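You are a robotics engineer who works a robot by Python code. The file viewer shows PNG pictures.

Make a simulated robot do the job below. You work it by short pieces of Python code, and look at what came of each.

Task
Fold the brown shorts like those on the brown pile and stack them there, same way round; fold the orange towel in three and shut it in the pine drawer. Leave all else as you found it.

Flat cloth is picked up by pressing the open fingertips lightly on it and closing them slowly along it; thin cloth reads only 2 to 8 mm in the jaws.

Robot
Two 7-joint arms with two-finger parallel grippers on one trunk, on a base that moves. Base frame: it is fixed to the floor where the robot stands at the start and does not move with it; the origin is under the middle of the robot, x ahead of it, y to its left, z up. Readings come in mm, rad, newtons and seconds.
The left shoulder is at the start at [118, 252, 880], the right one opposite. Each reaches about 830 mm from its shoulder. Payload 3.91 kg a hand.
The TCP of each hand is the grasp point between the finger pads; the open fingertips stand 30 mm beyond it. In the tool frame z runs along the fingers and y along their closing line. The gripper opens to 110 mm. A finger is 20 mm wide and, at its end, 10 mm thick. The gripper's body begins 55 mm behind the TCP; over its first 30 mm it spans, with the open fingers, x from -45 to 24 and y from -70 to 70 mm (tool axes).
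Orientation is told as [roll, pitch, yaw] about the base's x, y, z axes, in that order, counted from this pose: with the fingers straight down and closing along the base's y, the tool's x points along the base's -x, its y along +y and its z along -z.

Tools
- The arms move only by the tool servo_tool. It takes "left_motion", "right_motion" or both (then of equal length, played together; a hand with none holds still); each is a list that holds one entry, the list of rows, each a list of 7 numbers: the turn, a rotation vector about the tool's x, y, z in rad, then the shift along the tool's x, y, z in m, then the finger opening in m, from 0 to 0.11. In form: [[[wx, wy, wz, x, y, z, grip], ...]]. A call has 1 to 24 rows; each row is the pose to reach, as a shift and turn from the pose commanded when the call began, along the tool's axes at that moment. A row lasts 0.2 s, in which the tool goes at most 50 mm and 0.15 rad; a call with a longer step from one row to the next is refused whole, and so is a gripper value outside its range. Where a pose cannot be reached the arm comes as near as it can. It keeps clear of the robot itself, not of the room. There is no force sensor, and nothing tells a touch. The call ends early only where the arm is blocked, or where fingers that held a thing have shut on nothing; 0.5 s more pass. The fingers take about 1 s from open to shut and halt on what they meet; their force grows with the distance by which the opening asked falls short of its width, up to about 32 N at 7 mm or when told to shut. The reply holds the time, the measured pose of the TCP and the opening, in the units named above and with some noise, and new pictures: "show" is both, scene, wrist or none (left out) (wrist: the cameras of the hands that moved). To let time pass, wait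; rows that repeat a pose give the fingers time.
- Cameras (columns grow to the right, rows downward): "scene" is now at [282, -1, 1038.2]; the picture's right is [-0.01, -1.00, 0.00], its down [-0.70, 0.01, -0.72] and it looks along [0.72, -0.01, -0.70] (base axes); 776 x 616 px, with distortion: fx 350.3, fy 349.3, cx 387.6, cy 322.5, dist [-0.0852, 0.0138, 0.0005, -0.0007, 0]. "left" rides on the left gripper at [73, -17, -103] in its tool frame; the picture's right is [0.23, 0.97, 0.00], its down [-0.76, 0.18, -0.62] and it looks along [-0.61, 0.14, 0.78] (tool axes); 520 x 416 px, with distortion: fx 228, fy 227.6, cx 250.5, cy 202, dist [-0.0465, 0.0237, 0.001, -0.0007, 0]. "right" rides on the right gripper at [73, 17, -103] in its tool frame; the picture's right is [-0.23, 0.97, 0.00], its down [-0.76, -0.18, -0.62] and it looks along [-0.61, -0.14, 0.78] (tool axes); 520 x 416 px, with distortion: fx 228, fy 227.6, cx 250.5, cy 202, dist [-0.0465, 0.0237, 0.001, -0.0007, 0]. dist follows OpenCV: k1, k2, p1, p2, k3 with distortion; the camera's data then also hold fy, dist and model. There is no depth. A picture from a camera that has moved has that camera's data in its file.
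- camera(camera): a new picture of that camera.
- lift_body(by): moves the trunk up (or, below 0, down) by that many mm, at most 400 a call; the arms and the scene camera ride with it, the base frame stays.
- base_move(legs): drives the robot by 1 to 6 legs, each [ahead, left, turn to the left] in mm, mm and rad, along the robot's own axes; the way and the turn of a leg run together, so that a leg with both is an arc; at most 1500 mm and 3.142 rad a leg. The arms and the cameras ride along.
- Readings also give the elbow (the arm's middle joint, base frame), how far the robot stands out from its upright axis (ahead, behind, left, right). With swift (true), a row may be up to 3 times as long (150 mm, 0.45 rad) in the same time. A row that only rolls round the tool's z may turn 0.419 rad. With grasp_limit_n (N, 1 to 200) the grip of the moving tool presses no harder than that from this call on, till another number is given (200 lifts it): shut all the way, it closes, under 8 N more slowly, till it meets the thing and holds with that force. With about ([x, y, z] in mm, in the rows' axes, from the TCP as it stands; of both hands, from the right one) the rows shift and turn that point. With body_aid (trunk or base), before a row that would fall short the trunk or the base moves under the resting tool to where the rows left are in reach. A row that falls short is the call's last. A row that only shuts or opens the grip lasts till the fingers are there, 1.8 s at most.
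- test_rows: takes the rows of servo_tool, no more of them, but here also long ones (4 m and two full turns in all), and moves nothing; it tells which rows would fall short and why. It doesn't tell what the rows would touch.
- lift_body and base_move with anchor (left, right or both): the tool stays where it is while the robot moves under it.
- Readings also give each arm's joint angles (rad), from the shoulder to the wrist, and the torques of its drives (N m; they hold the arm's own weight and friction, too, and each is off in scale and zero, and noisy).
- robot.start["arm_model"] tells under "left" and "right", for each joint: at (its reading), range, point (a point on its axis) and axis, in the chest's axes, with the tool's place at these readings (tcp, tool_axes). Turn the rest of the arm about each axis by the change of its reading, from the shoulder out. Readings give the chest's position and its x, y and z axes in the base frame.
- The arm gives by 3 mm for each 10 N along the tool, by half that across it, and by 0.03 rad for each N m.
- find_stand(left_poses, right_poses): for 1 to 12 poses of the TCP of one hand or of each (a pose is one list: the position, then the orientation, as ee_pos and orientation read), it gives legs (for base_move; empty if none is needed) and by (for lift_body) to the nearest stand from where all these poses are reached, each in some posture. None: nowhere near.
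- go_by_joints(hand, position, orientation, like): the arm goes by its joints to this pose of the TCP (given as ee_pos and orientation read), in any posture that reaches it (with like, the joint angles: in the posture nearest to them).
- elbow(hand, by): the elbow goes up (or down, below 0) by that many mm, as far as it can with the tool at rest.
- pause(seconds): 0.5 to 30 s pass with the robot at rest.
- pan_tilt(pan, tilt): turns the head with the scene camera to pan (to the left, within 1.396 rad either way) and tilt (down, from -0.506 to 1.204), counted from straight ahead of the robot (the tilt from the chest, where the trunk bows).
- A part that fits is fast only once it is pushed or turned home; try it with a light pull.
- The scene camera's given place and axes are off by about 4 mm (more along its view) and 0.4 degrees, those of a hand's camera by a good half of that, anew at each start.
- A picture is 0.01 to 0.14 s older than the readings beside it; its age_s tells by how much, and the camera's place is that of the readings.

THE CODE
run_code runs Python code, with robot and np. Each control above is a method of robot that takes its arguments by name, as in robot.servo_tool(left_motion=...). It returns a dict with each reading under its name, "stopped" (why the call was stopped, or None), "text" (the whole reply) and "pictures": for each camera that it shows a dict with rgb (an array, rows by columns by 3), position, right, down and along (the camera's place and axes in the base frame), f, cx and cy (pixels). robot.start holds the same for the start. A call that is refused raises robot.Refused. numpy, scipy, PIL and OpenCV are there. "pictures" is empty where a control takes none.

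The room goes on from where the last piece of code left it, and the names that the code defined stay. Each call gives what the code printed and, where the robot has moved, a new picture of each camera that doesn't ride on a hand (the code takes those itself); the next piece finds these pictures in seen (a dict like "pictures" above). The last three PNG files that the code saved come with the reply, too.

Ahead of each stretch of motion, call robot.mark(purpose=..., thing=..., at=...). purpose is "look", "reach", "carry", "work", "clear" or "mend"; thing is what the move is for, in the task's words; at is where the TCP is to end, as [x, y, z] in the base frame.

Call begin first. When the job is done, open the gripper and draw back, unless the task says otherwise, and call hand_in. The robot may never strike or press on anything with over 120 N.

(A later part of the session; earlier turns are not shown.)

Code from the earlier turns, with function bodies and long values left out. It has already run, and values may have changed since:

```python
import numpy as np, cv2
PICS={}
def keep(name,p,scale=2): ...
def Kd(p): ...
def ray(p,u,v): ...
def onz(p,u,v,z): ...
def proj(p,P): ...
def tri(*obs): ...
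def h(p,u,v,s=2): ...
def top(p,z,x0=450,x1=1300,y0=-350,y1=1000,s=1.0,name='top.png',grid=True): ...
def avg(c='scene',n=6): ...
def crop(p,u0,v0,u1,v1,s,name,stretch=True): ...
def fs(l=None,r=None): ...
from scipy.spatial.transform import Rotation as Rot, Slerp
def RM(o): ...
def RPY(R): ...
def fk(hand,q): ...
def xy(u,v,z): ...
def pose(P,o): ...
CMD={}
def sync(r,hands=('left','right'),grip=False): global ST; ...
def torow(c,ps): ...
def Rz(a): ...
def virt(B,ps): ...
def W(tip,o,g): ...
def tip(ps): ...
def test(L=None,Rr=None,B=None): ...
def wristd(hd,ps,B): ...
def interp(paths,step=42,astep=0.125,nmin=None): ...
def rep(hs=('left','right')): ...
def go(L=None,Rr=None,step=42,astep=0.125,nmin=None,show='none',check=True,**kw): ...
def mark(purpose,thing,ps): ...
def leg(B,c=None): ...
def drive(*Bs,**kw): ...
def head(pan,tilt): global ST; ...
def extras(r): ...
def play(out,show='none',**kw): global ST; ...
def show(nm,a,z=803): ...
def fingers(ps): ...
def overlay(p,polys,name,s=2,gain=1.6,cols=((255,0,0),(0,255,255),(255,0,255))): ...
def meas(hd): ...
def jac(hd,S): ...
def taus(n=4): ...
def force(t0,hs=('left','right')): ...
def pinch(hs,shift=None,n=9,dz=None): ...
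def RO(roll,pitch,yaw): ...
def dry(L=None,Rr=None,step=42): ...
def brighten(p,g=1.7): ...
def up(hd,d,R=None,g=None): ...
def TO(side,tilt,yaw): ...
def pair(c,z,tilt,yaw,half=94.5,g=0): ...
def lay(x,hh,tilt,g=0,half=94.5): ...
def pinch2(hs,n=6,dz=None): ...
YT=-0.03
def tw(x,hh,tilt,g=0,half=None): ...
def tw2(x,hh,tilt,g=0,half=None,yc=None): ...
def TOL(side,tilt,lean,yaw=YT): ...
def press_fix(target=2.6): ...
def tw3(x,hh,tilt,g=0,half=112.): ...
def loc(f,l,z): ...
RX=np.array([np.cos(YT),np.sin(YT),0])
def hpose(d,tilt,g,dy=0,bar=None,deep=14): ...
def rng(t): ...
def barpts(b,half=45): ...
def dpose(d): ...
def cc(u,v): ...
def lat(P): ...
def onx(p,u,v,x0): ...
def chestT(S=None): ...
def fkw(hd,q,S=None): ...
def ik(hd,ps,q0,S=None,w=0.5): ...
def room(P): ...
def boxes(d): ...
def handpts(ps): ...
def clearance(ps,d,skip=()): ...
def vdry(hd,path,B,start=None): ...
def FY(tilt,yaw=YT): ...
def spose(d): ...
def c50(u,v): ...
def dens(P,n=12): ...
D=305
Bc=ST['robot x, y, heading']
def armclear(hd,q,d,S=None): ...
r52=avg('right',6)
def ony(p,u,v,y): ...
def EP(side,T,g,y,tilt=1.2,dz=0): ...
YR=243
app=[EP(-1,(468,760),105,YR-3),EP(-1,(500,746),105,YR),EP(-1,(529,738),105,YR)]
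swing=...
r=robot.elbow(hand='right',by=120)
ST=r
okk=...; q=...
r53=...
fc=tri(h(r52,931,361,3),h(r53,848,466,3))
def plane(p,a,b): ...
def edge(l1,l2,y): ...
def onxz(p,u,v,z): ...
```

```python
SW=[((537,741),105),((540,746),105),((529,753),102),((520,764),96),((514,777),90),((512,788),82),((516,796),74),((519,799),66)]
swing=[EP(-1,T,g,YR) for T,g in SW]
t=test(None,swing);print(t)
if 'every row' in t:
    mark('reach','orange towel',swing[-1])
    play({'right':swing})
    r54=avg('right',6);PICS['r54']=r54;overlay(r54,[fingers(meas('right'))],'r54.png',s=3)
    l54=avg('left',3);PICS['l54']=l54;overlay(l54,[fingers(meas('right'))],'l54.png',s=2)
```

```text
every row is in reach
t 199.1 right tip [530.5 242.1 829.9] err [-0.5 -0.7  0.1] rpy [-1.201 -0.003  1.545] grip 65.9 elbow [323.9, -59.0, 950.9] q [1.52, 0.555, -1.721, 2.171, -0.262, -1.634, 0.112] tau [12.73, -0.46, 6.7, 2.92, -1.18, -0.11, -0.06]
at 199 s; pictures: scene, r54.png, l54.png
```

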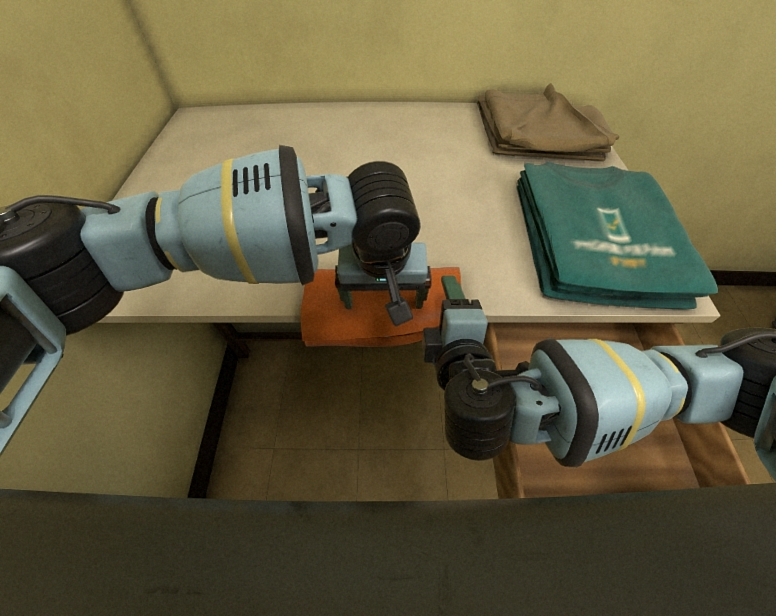

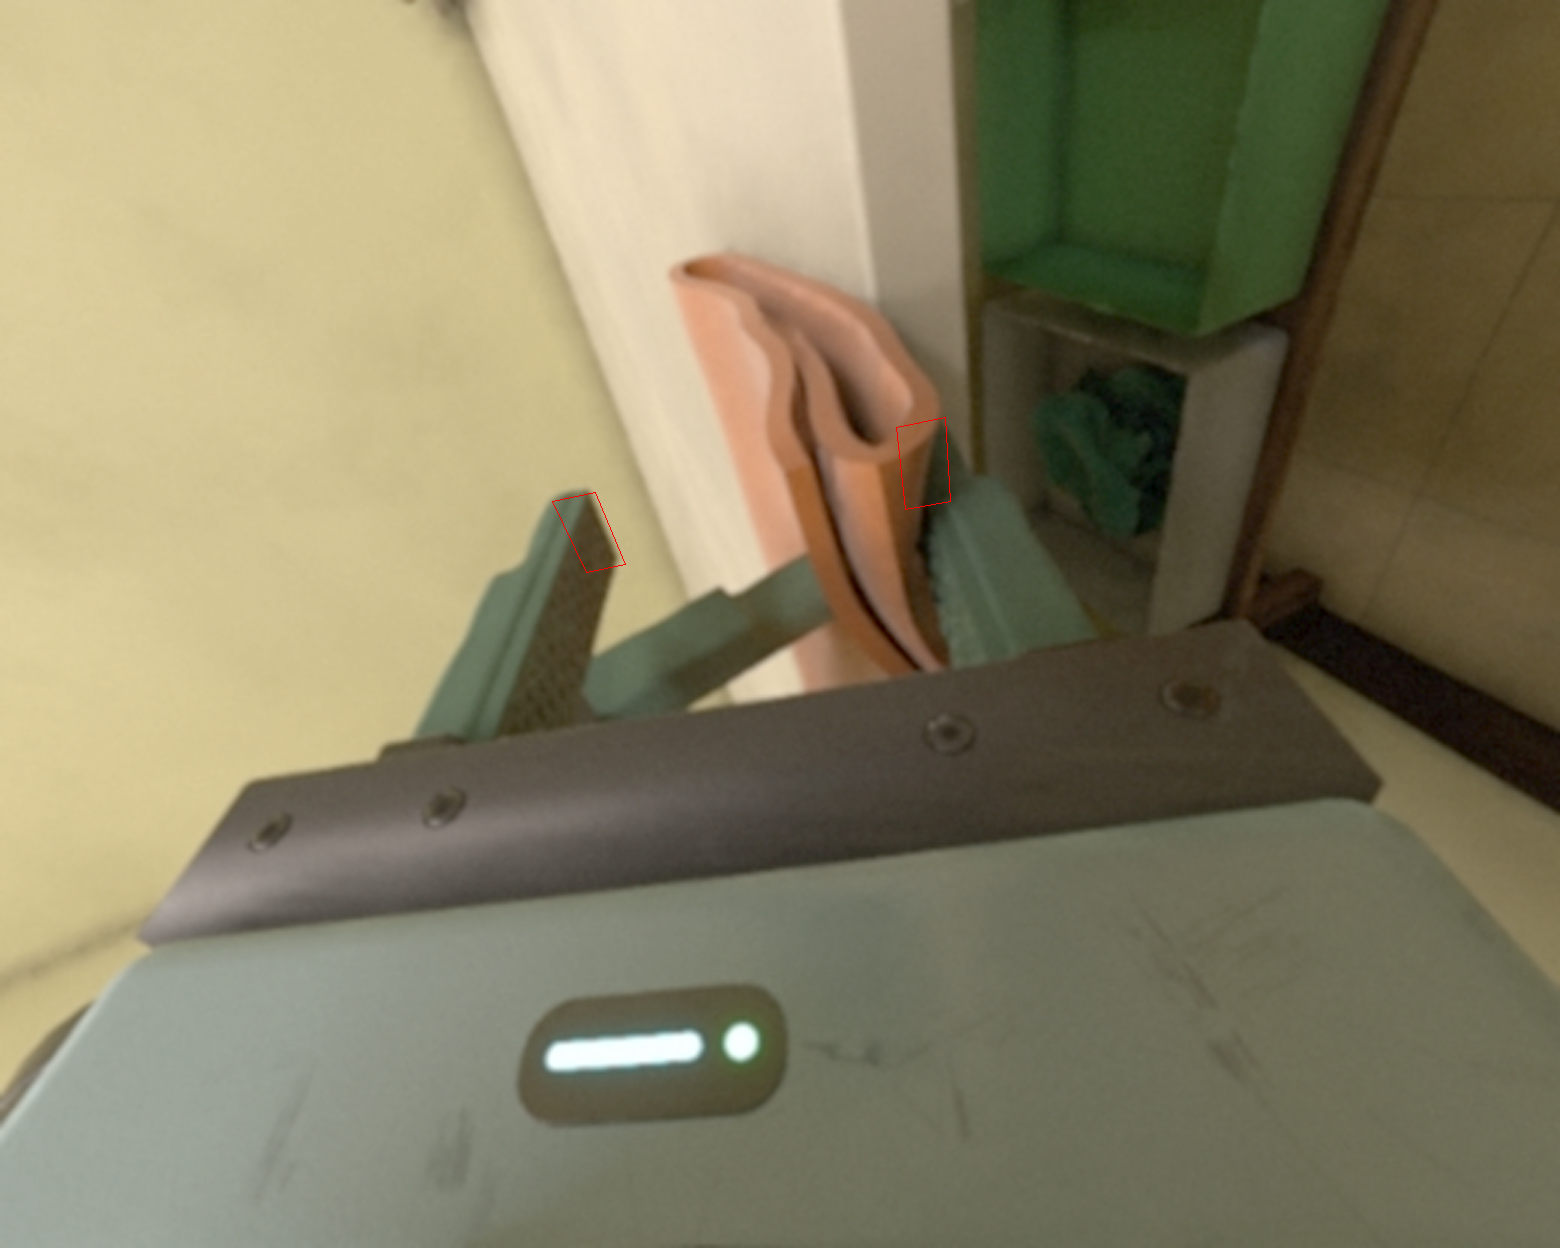

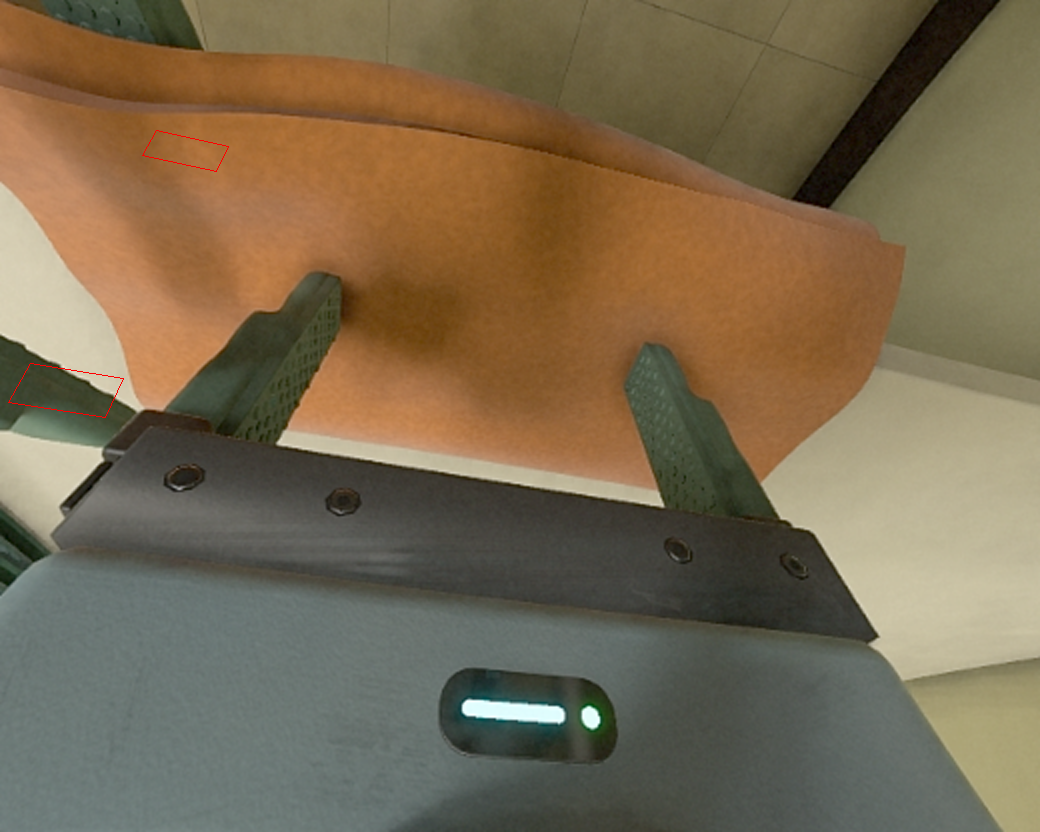

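```python
for z in (815,822,829):
    print(z,'loop',onz(*h(l54,130,38),z).round(1),'flap',onz(*h(l54,130,103),z).round(1))
for y in (210,214): print(y,'flap',ony(*h(r54,795,468,3),y).round(1),'loop',ony(*h(r54,872,458,3),y).round(1))
print(tri(h(r54,795,468,3),h(l54,0,75)))
```

```text
815 loop [485.5 251.5 815. ] flap [498.4 246.1 815. ]
822 loop [483.3 256.1 822. ] flap [495.5 251.1 822. ]
829 loop [481.2 260.8 829. ] flap [492.6 256.  829. ]
210 flap [473.6 210.  836.9] loop [468.5 210.  828.8]
214 flap [481.5 214.  834.3] loop [475.8 214.  825.3]
(array([497.7  , 225.301, 825.6  ]), [4.0, 4.0])
at 199 s; pictures: none, as the robot has not moved
```

```python
rows=[EP(-1,(519,799),g,YR) for g in (52,38,24,12)]
c8=EP(-1,(519,799),9,YR);rows+=[(c8[0],c8[1],0)]*2
mark('reach','orange towel',rows[-1])
r=play({'right':rows})
r55=avg('right',4);PICS['r55']=r55;overlay(r55,[],'r55.png',s=3)
l55=avg('left',3);PICS['l55']=l55;overlay(l55,[],'l55.png',s=2)
```

```text
t 200.7 right tip [521.  242.5 803.7] err [ 0.3 -0.5  0.3] rpy [-1.206 -0.003  1.541] grip 8.1 elbow [314.9, -55.0, 936.0] q [1.464, 0.545, -1.754, 2.131, -0.337, -1.625, 0.145] tau [10.59, -0.35, 5.33, 3.35, -0.6, 0.0, -0.11]
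at 201 s; pictures: scene, r55.png, l55.png
```

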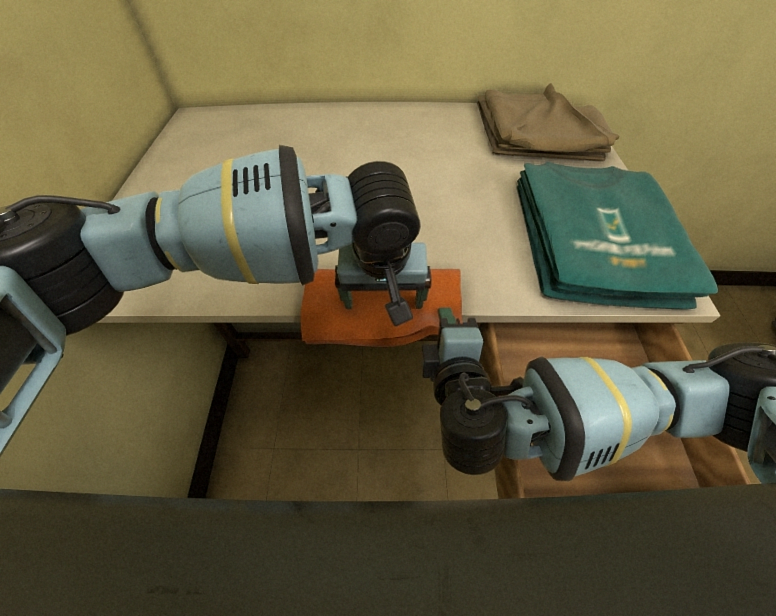

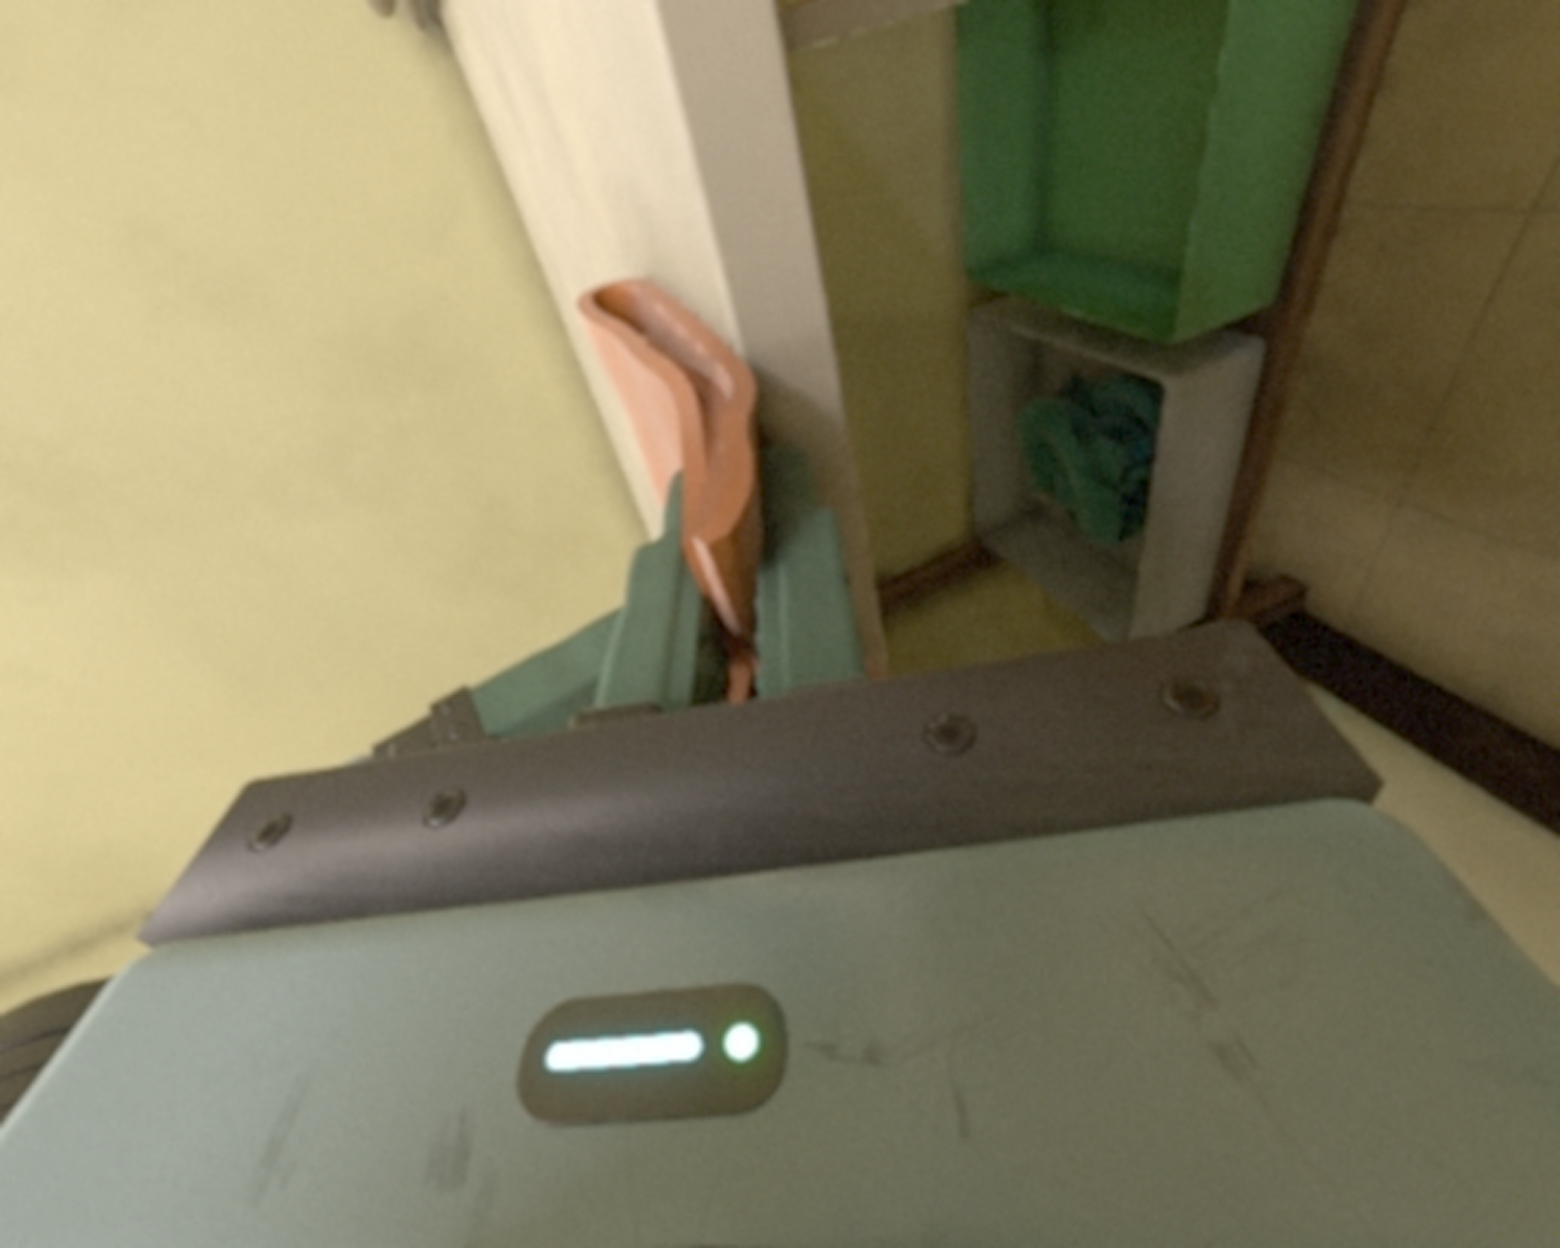

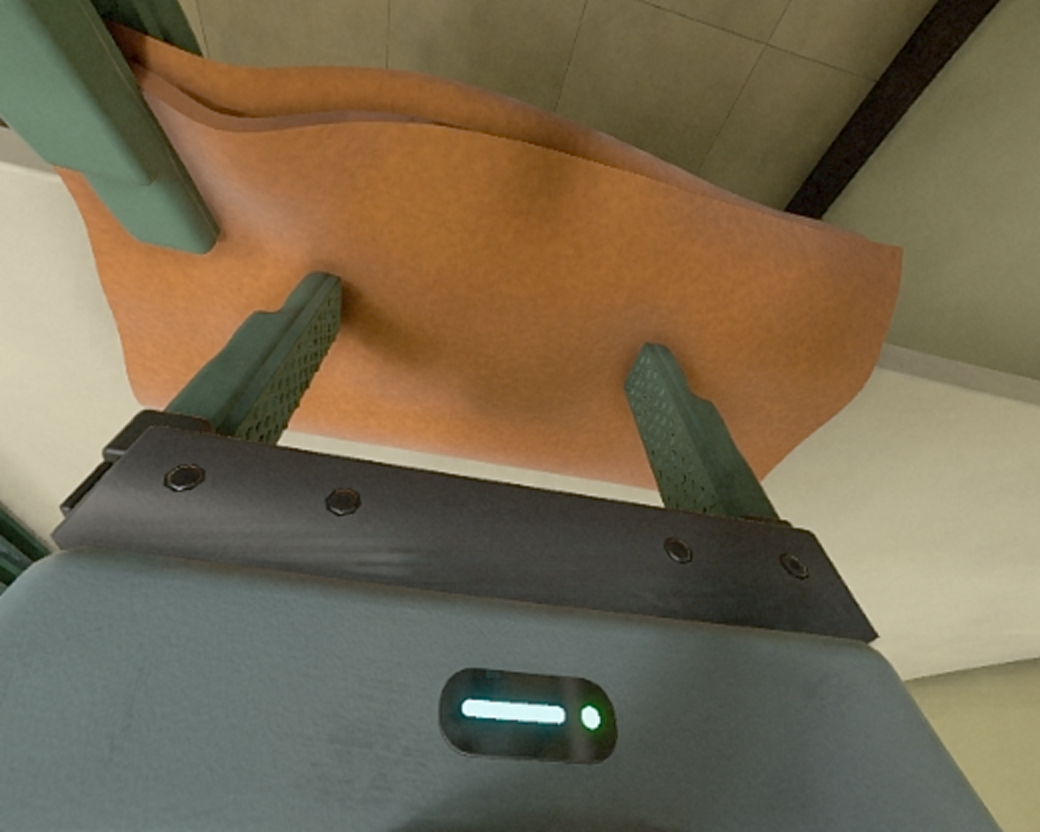

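```python
YL=445
def towelclear(ps):
    P=handpts(ps);a=np.array([483,213,757]);b=np.array([530,477,822]);a2=np.array([525,213,800]);b2=np.array([622,477,822])
    return round(min(np.linalg.norm(np.maximum(np.maximum(u-P,P-v),0),axis=1).min() for u,v in((a,b),(a2,b2))))
Rm=Slerp([0,1],Rot.from_matrix([CMD['left'][1],TO(1,1.2,YT)]))
pathL=[up('left',[0,4,26],g=100),W((505,410,872),Rm(0.33).as_matrix(),100),W((462,446,850),Rm(0.68).as_matrix(),104),EP(1,(462,766),105,YL+2),EP(1,(500,747),105,YL)]
out=interp({'left':pathL},step=[20,42,42,42,30])['left']
q=np.array(ST['left_joint angles'])
for x in out:
    q,e=ik('left',x,q);print(tip(x).round(),wristd('left',x,Bc),clearance(x,D),towelclear(x),q.round(2),round(e,1),fkw('left',q)[2][3].round())
print(dry(pathL+[EP(1,(540,746),105,YL),EP(1,(523,803),66,YL)],None))
```

```text
[547. 345. 834.] 489 (31, 'table') 10 [ 1.92  0.24 -1.57  1.6   1.24 -1.51  1.36] 0.0 [ 423.  643. 1063.]
[547. 352. 845.] 482 (40, 'table') 19 [ 1.95  0.25 -1.58  1.64  1.23 -1.53  1.34] 0.0 [ 424.  645. 1073.]
[541. 364. 854.] 465 (44, 'table') 23 [ 1.99  0.27 -1.61  1.71  1.2  -1.57  1.31] 0.0 [ 425.  651. 1083.]
[531. 378. 862.] 442 (49, 'table') 26 [ 2.02  0.29 -1.65  1.81  1.16 -1.6   1.29] 0.0 [ 424.  660. 1093.]
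[519. 393. 868.] 417 (55, 'table') 27 [ 2.05  0.32 -1.68  1.92  1.12 -1.64  1.28] 0.0 [ 423.  669. 1102.]
[508. 406. 871.] 394 (59, 'table') 26 [ 2.08  0.34 -1.73  2.01  1.07 -1.67  1.27] 0.0 [ 422.  675. 1109.]
[499. 416. 872.] 373 (63, 'table') 26 [ 2.1   0.34 -1.78  2.09  1.01 -1.7   1.25] 0.0 [ 421.  677. 1115.]
[488. 425. 870.] 353 (68, 'table') 25 [ 2.12  0.34 -1.84  2.17  0.94 -1.73  1.24] 0.0 [ 421.  677. 1118.]
[477. 433. 865.] 333 (74, 'table') 29 [ 2.13  0.33 -1.91  2.24  0.86 -1.77  1.24] 0.0 [ 422.  674. 1120.]
[468. 440. 860.] 317 (81, 'table') 36 [ 2.13  0.31 -1.98  2.3   0.77 -1.8   1.23] 0.0 [ 423.  668. 1120.]
[463. 444. 854.] 307 (85, 'table') 42 [ 2.14  0.28 -2.07  2.34  0.69 -1.83  1.21] 0.0 [ 424.  660. 1120.]
[463. 446. 848.] 302 (84, 'table') 43 [ 2.15  0.25 -2.15  2.35  0.6  -1.85  1.19] 0.0 [ 426.  651. 1121.]
[465. 447. 842.] 302 (82, 'table') 41 [ 2.16  0.22 -2.24  2.35  0.51 -1.85  1.16] 0.0 [ 427.  641. 1122.]
[468. 448. 836.] 304 (79, 'table') 37 [ 2.16  0.18 -2.33  2.35  0.42 -1.86  1.13] 0.0 [ 428.  631. 1122.]
[472. 448. 828.] 308 (74, 'table') 32 [ 2.17  0.14 -2.42  2.33  0.33 -1.86  1.1 ] 0.0 [ 429.  619. 1121.]
[478. 447. 820.] 316 (67, 'table') 25 [ 2.17  0.1  -2.5   2.3   0.25 -1.86  1.08] 0.0 [ 429.  607. 1119.]
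[489. 446. 809.] 329 (56, 'table') 13 [ 2.16  0.08 -2.56  2.26  0.19 -1.83  1.06] 0.0 [ 429.  603. 1116.]
[519. 444. 796.] 357 (35, 'table') 3 [ 2.15  0.11 -2.56  2.15  0.16 -1.72  1.02] 0.0 [ 429.  613. 1112.]
(19, 'every row is in reach')
at 201 s; pictures: scene
```

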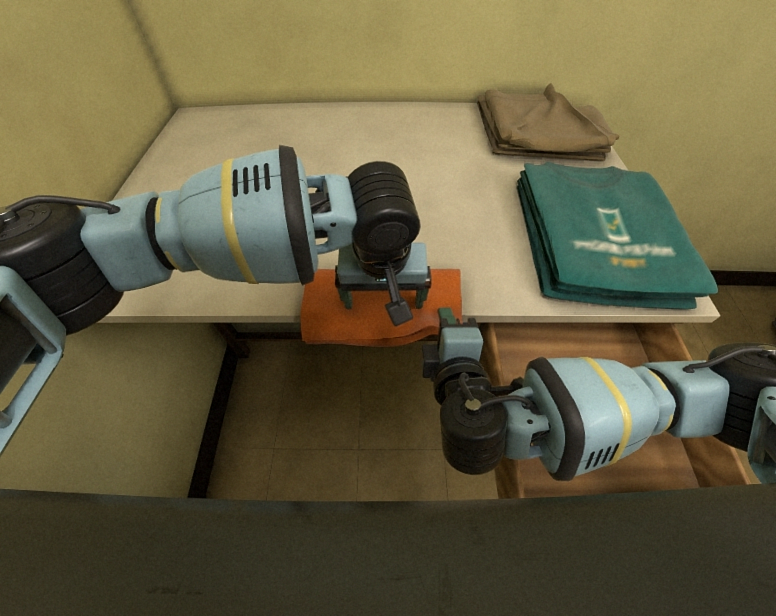

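```python
pathL=pathL[:3]+[EP(1,(466,759),105,YL+1)]
mark('reach','orange towel',pathL[-1])
go(pathL,None,step=[20,42,42,42],astep=0.14)
l56=avg('left',4);PICS['l56']=l56;overlay(l56,[fingers(meas('left'))],'l56.png',s=3)
s56=avg('scene',4);PICS['s56']=s56;crop(s56,270,240,510,400,5,'c1.png')
```

```text
t 204.6 left tip [484.5 445.3 807.8] err [-0.6 -0.2 -0.2] rpy [ 1.202  0.004 -1.602] grip 102.9 elbow [428.9, 607.0, 1106.9] q [2.129, 0.098, -2.539, 2.257, 0.173, -1.85, 1.028] tau [14.55, 0.38, 4.92, 0.61, -0.34, -1.0, -0.03]
at 205 s; pictures: scene, l56.png, c1.png
```

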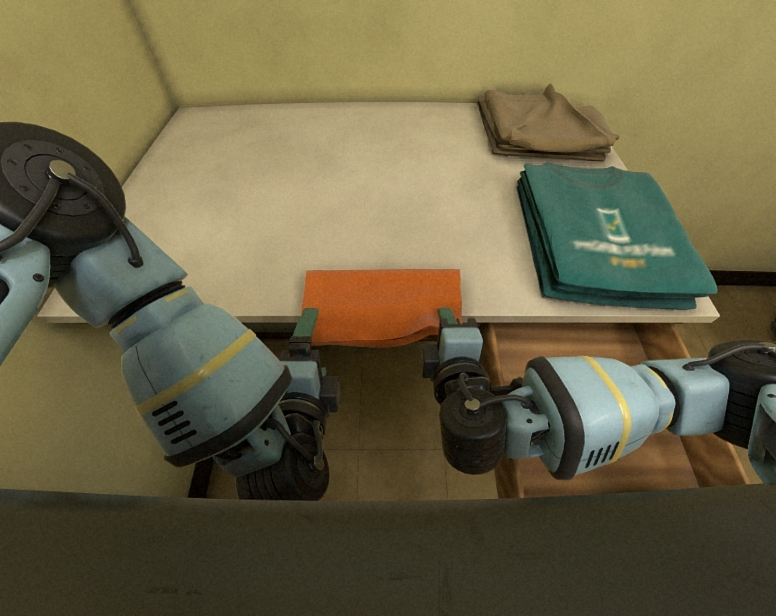

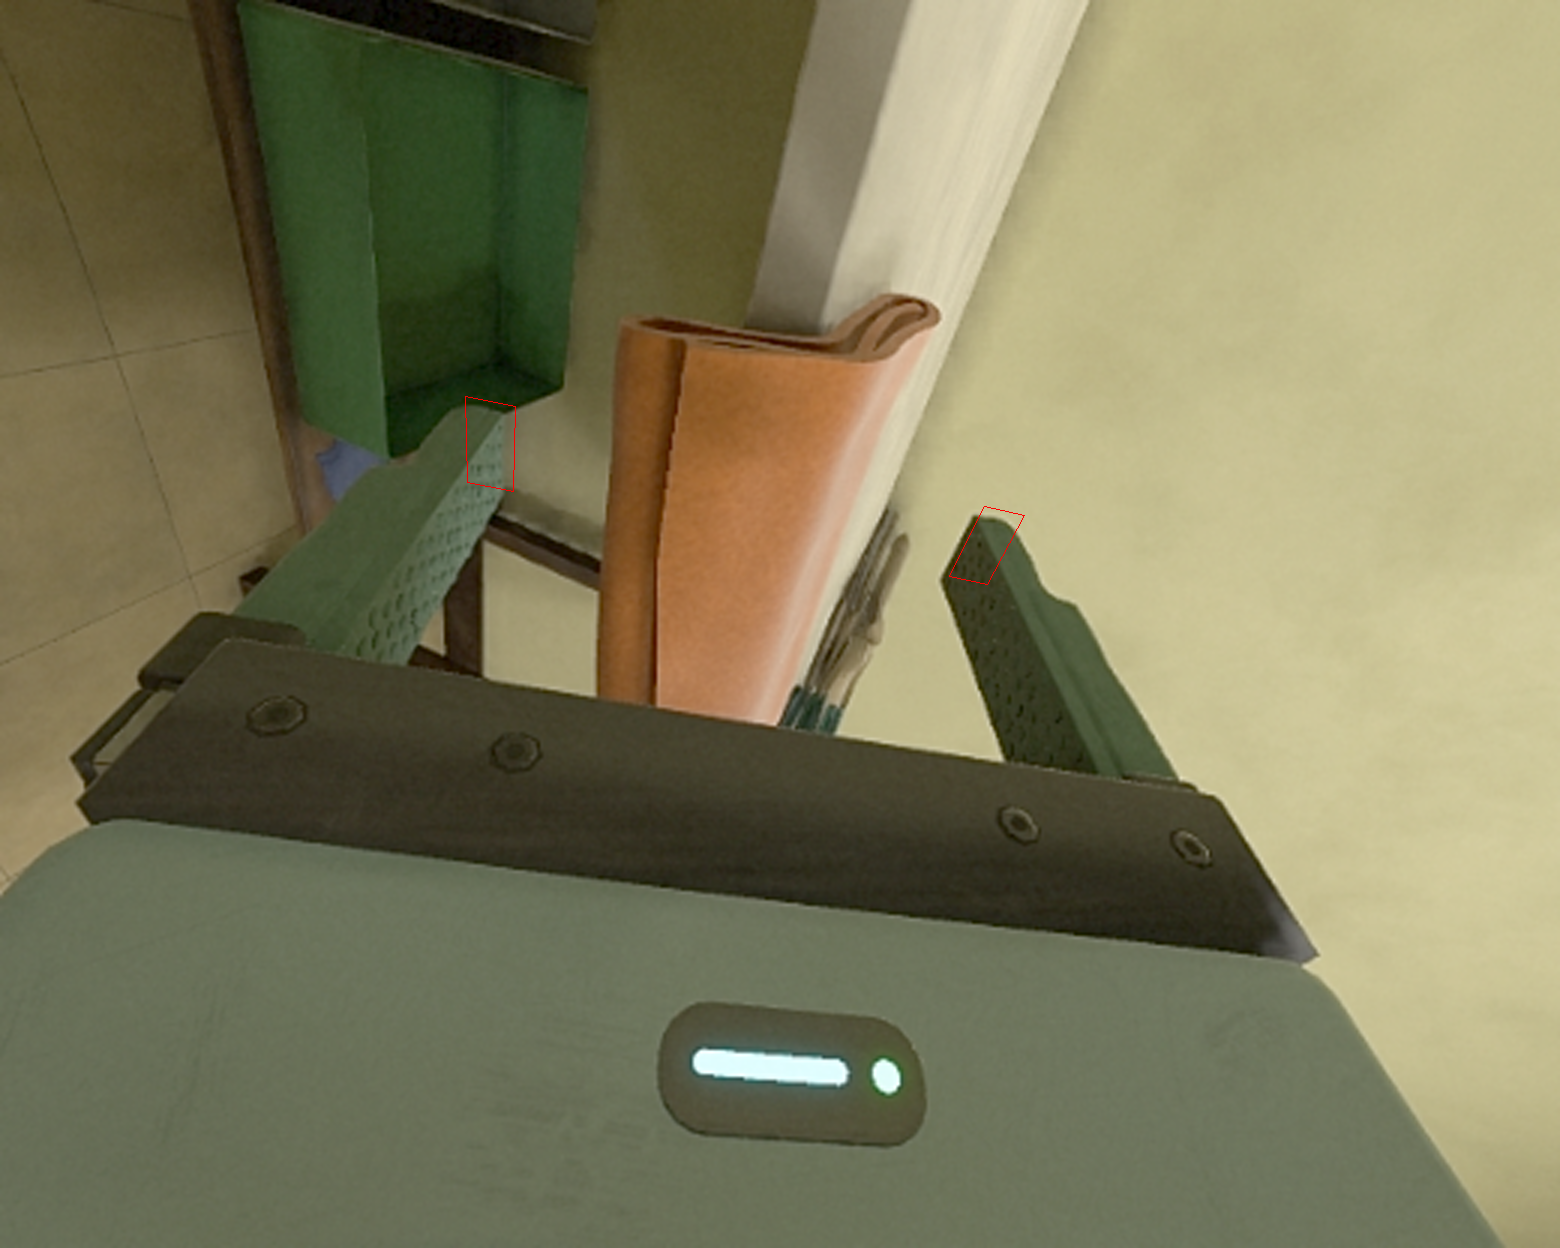

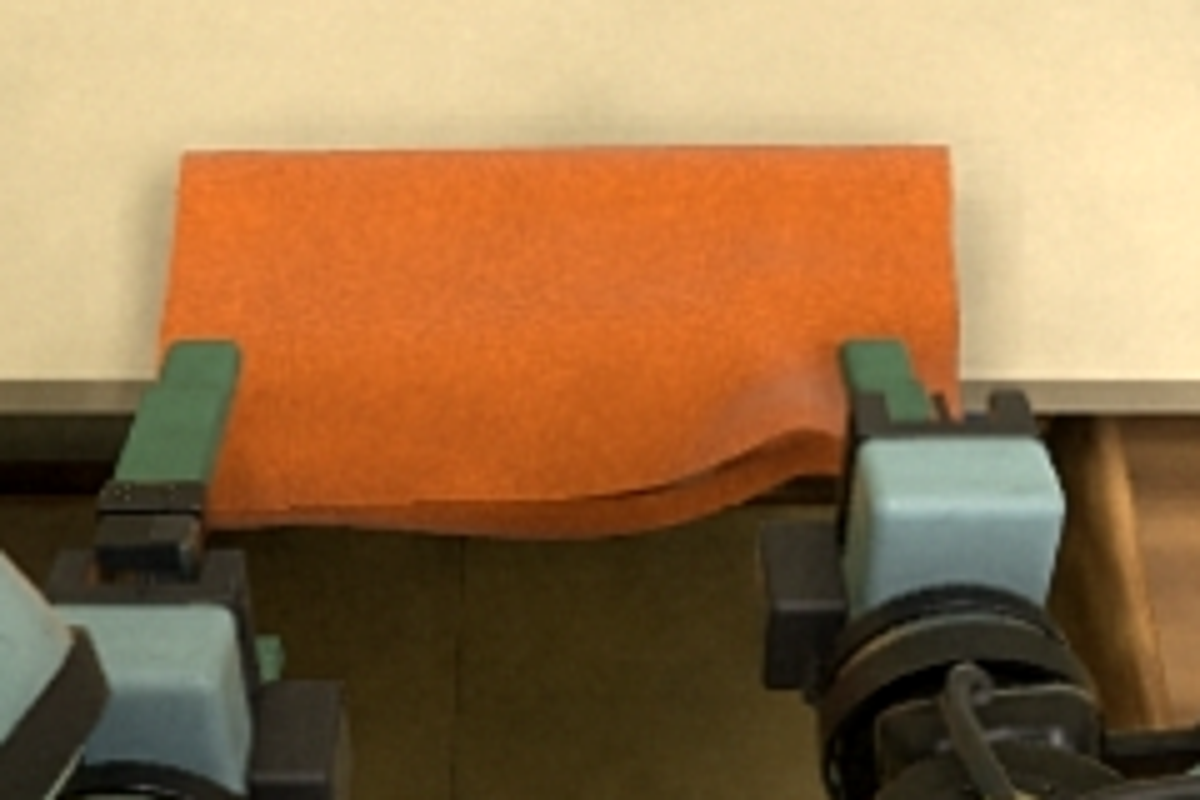

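```python
def c56(u,v): return (s56,270+(u+.5)/5-.5,240+(v+.5)/5-.5)
print('far left',tri(c56(183,153),h(l56,938,315,3)),onz(*c56(183,153),815),onz(*c56(160,345),812))
for y in (468,472,476):
    print(y,[(nm,ony(*h(l56,*uv,3),y)[[0,2]].round(1).tolist()) for nm,uv in dict(flap=(686,342),bottom=(621,326),inn=(650,316),edgetop=(818,333),edgebot=(746,327),far=(915,296)).items()])
xe=np.array([530.5,444,0])@RX
print([onx(*h(l56,*uv,3),xe).round(1) for uv in ((908,2),(822,320),(818,2),(748,320))])
print([onz(*h(l56,*uv,3),802).round(1) for uv in ((908,2),(822,320))])
```

```text
far left (array([604.282, 468.093, 825.526]), [2.1, 2.1]) [614.892 473.027 815.   ] [536.192 473.702 812.   ]
468 [('flap', [499.0, 780.8]), ('bottom', [494.9, 766.6]), ('inn', [506.8, 767.5]), ('edgetop', [536.5, 801.3]), ('edgebot', [522.0, 786.4]), ('far', [611.3, 814.5])]
472 [('flap', [488.6, 785.2]), ('bottom', [484.8, 772.0]), ('inn', [495.8, 772.9]), ('edgetop', [523.4, 804.1]), ('edgebot', [509.9, 790.3]), ('far', [592.7, 816.4])]
476 [('flap', [478.2, 789.5]), ('bottom', [474.7, 777.4]), ('inn', [484.8, 778.2]), ('edgetop', [510.2, 807.0]), ('edgebot', [497.8, 794.3]), ('far', [574.0, 818.3])]
[array([533.2, 535.6, 801.9]), array([531.4, 472.9, 802.5]), array([533.1, 532.1, 783.6]), array([531.2, 466.9, 783.5])]
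[array([532.6, 535.5, 802. ]), array([533.7, 472.2, 802. ])]
at 205 s; pictures: none, as the robot has not moved
```

```python
YL=441
SW=[((482,753),105),((503,747),105),((522,745),105),((533,748),105),((532,756),104),((527,765),100),((522,776),94),((520,788),86),((523,798),76),((526,803),66)]
rows=[EP(1,T,g,YL+max(0,3-i)) for i,(T,g) in enumerate(SW)]
t=test(rows,None);print(t)
if 'every row' in t:
    mark('reach','orange towel',rows[-1])
    play({'left':rows})
    l57=avg('left',4);PICS['l57']=l57;overlay(l57,[fingers(meas('left'))],'l57.png',s=3)
    s57=avg('scene',4);PICS['s57']=s57;crop(s57,270,240,510,400,5,'c1.png')
```

```text
every row is in reach
t 207.4 left tip [537.9 440.1 833. ] err [-0.  -0.6 -0.6] rpy [ 1.197  0.002 -1.601] grip 65.9 elbow [414.1, 697.0, 1073.9] q [2.012, 0.389, -2.234, 2.189, 0.023, -1.7, 0.611] tau [14.87, -0.69, 5.61, 0.37, -0.92, -0.88, -0.03]
at 207 s; pictures: scene, l57.png, c1.png
```

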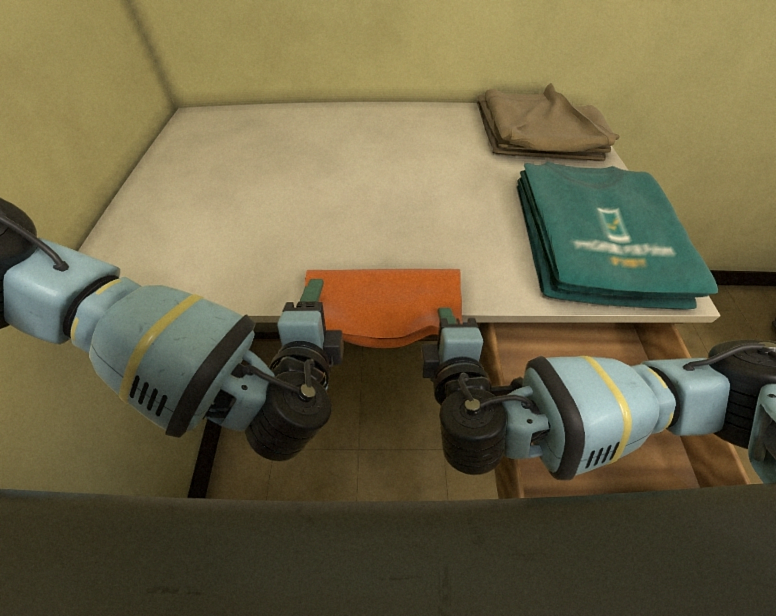

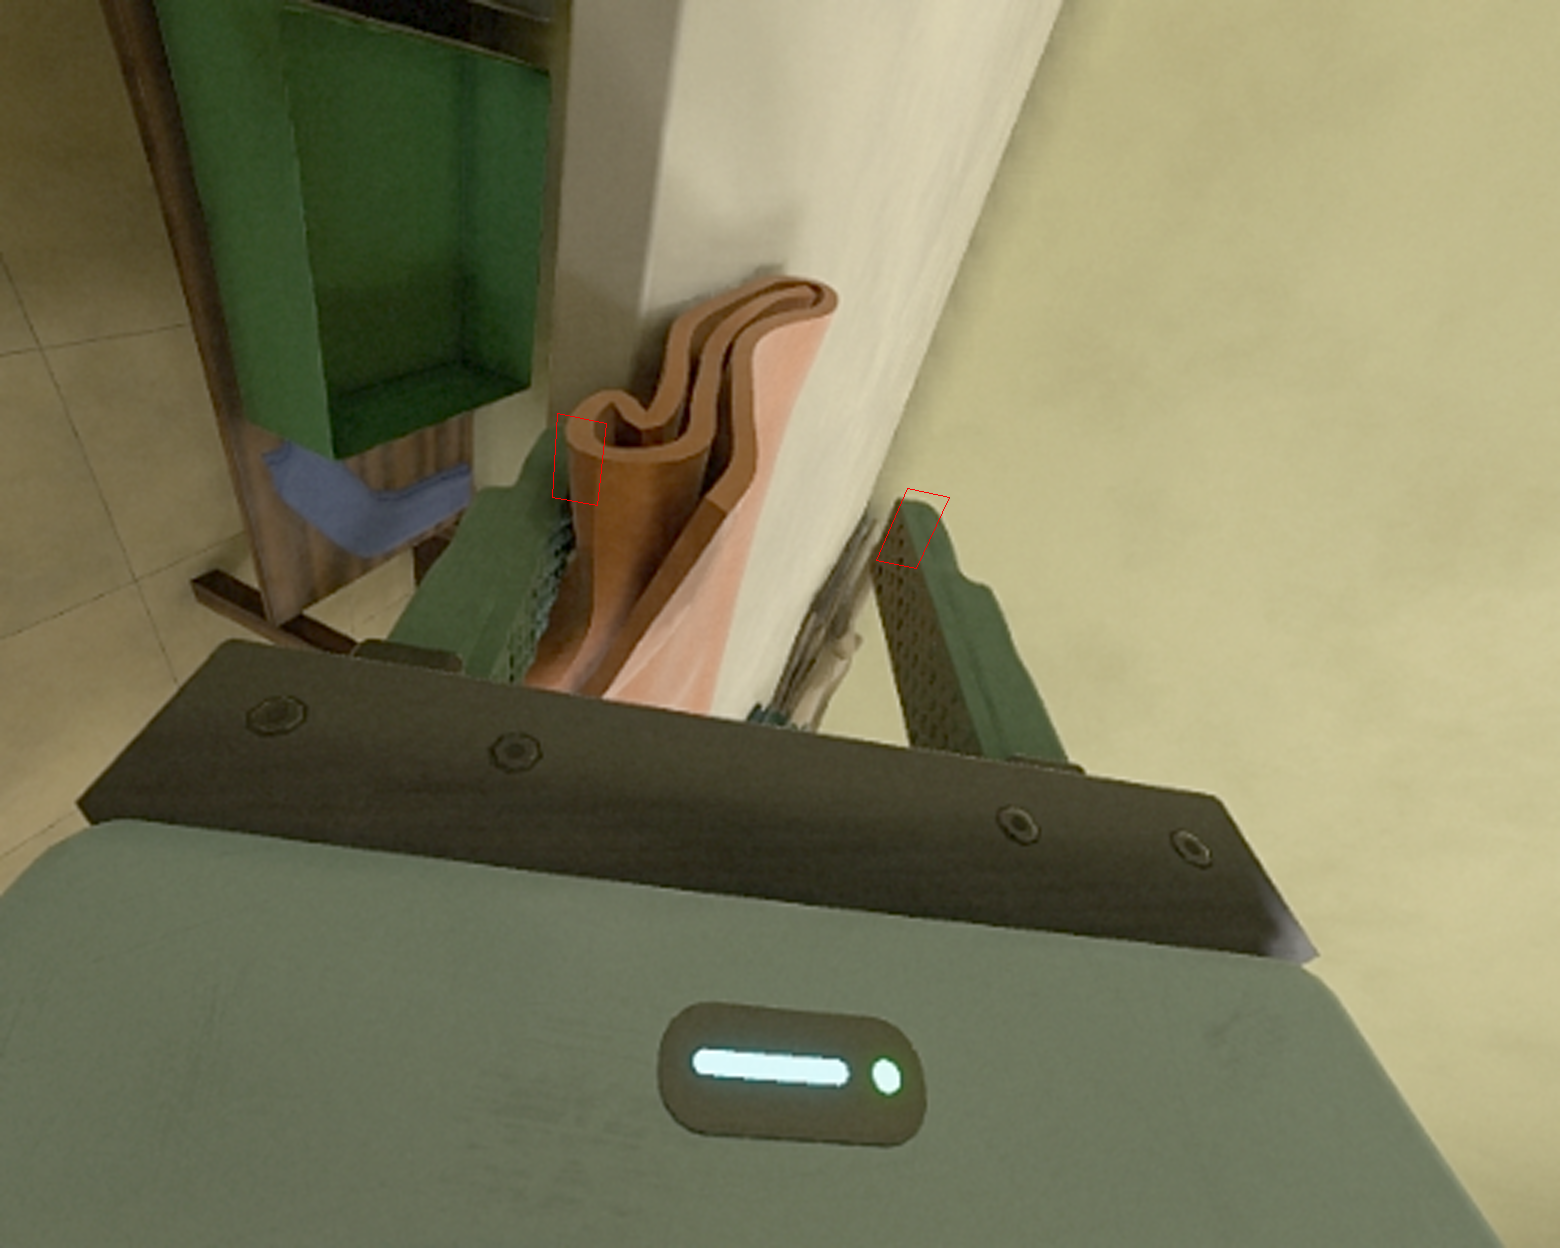

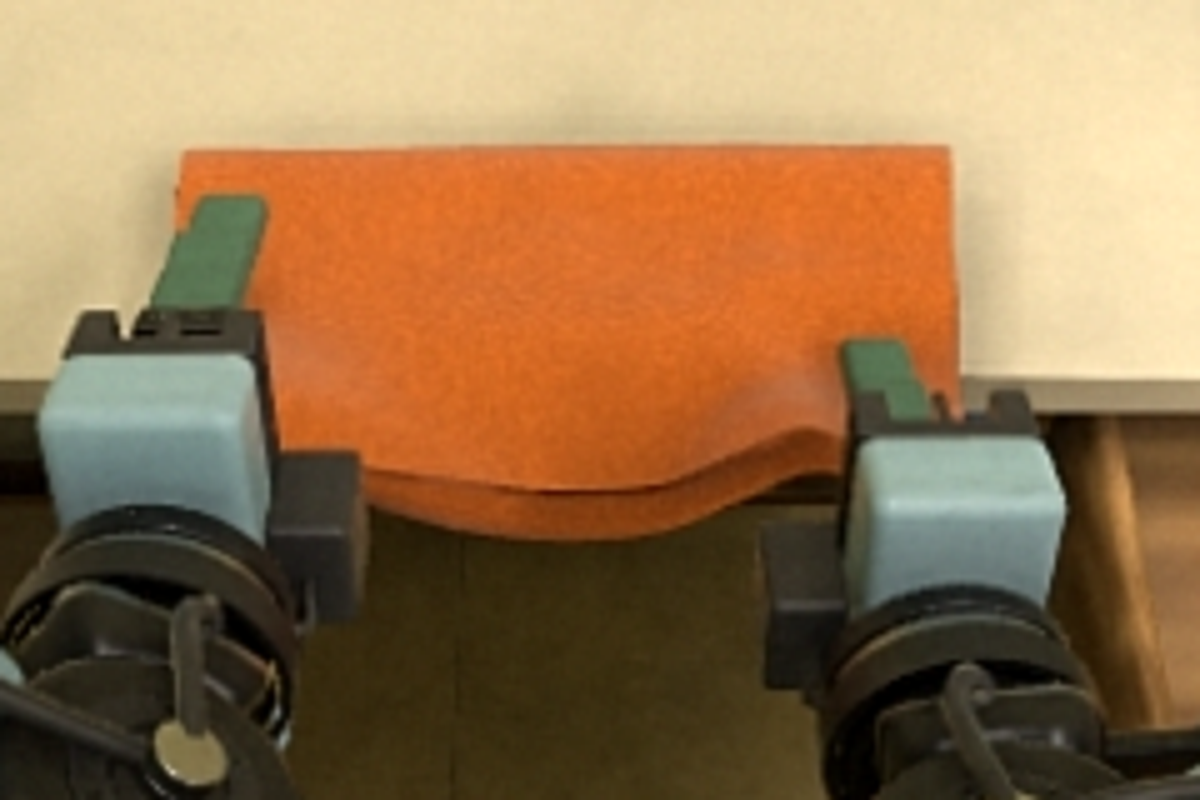

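```python
for y in (468,471):
    print(y,[(nm,ony(*h(l57,*uv,3),y)[[0,2]].round(1).tolist()) for nm,uv in dict(flap=(718,505),bottom=(567,430),inn=(615,392),kink=(648,418),out=(690,455),under=(672,325),topb=(752,345),far=(815,290)).items()])
```

```text
468 [('flap', [486.3, 842.4]), ('bottom', [489.7, 816.3]), ('inn', [506.4, 814.5]), ('kink', [502.1, 823.0]), ('out', [496.1, 833.4]), ('under', [544.1, 805.9]), ('topb', [549.0, 822.4]), ('far', [607.3, 818.5])]
471 [('flap', [481.7, 843.9]), ('bottom', [484.9, 819.4]), ('inn', [500.5, 817.7]), ('kink', [496.5, 825.7]), ('out', [490.9, 835.4]), ('under', [535.9, 809.6]), ('topb', [540.5, 825.1]), ('far', [595.3, 821.4])]
at 207 s; pictures: none, as the robot has not moved
```

```python
rows=[EP(1,T,g,YL) for T,g in [((520,804),64),((514,805),56),((511,806),42),((511,806),27),((511,806),13)]]
c8=EP(1,(511,806),9,YL);rows+=[(c8[0],c8[1],0)]*2
mark('reach','orange towel',rows[-1])
r=play({'left':rows})
l58=avg('left',4);PICS['l58']=l58;overlay(l58,[],'l58.png',s=3)
s58=avg('scene',4);PICS['s58']=s58;crop(s58,270,240,510,400,5,'c1.png')
```

```text
t 209.1 left tip [512.3 440.4 810.1] err [-0.4 -0.6 -0.2] rpy [ 1.203  0.002 -1.6  ] grip 8.9 elbow [405.1, 701.9, 1033.1] q [1.874, 0.405, -2.204, 2.196, -0.094, -1.773, 0.56] tau [14.79, 0.21, 6.0, 1.41, -0.73, -0.76, 0.02]
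at 209 s; pictures: scene, l58.png, c1.png
```

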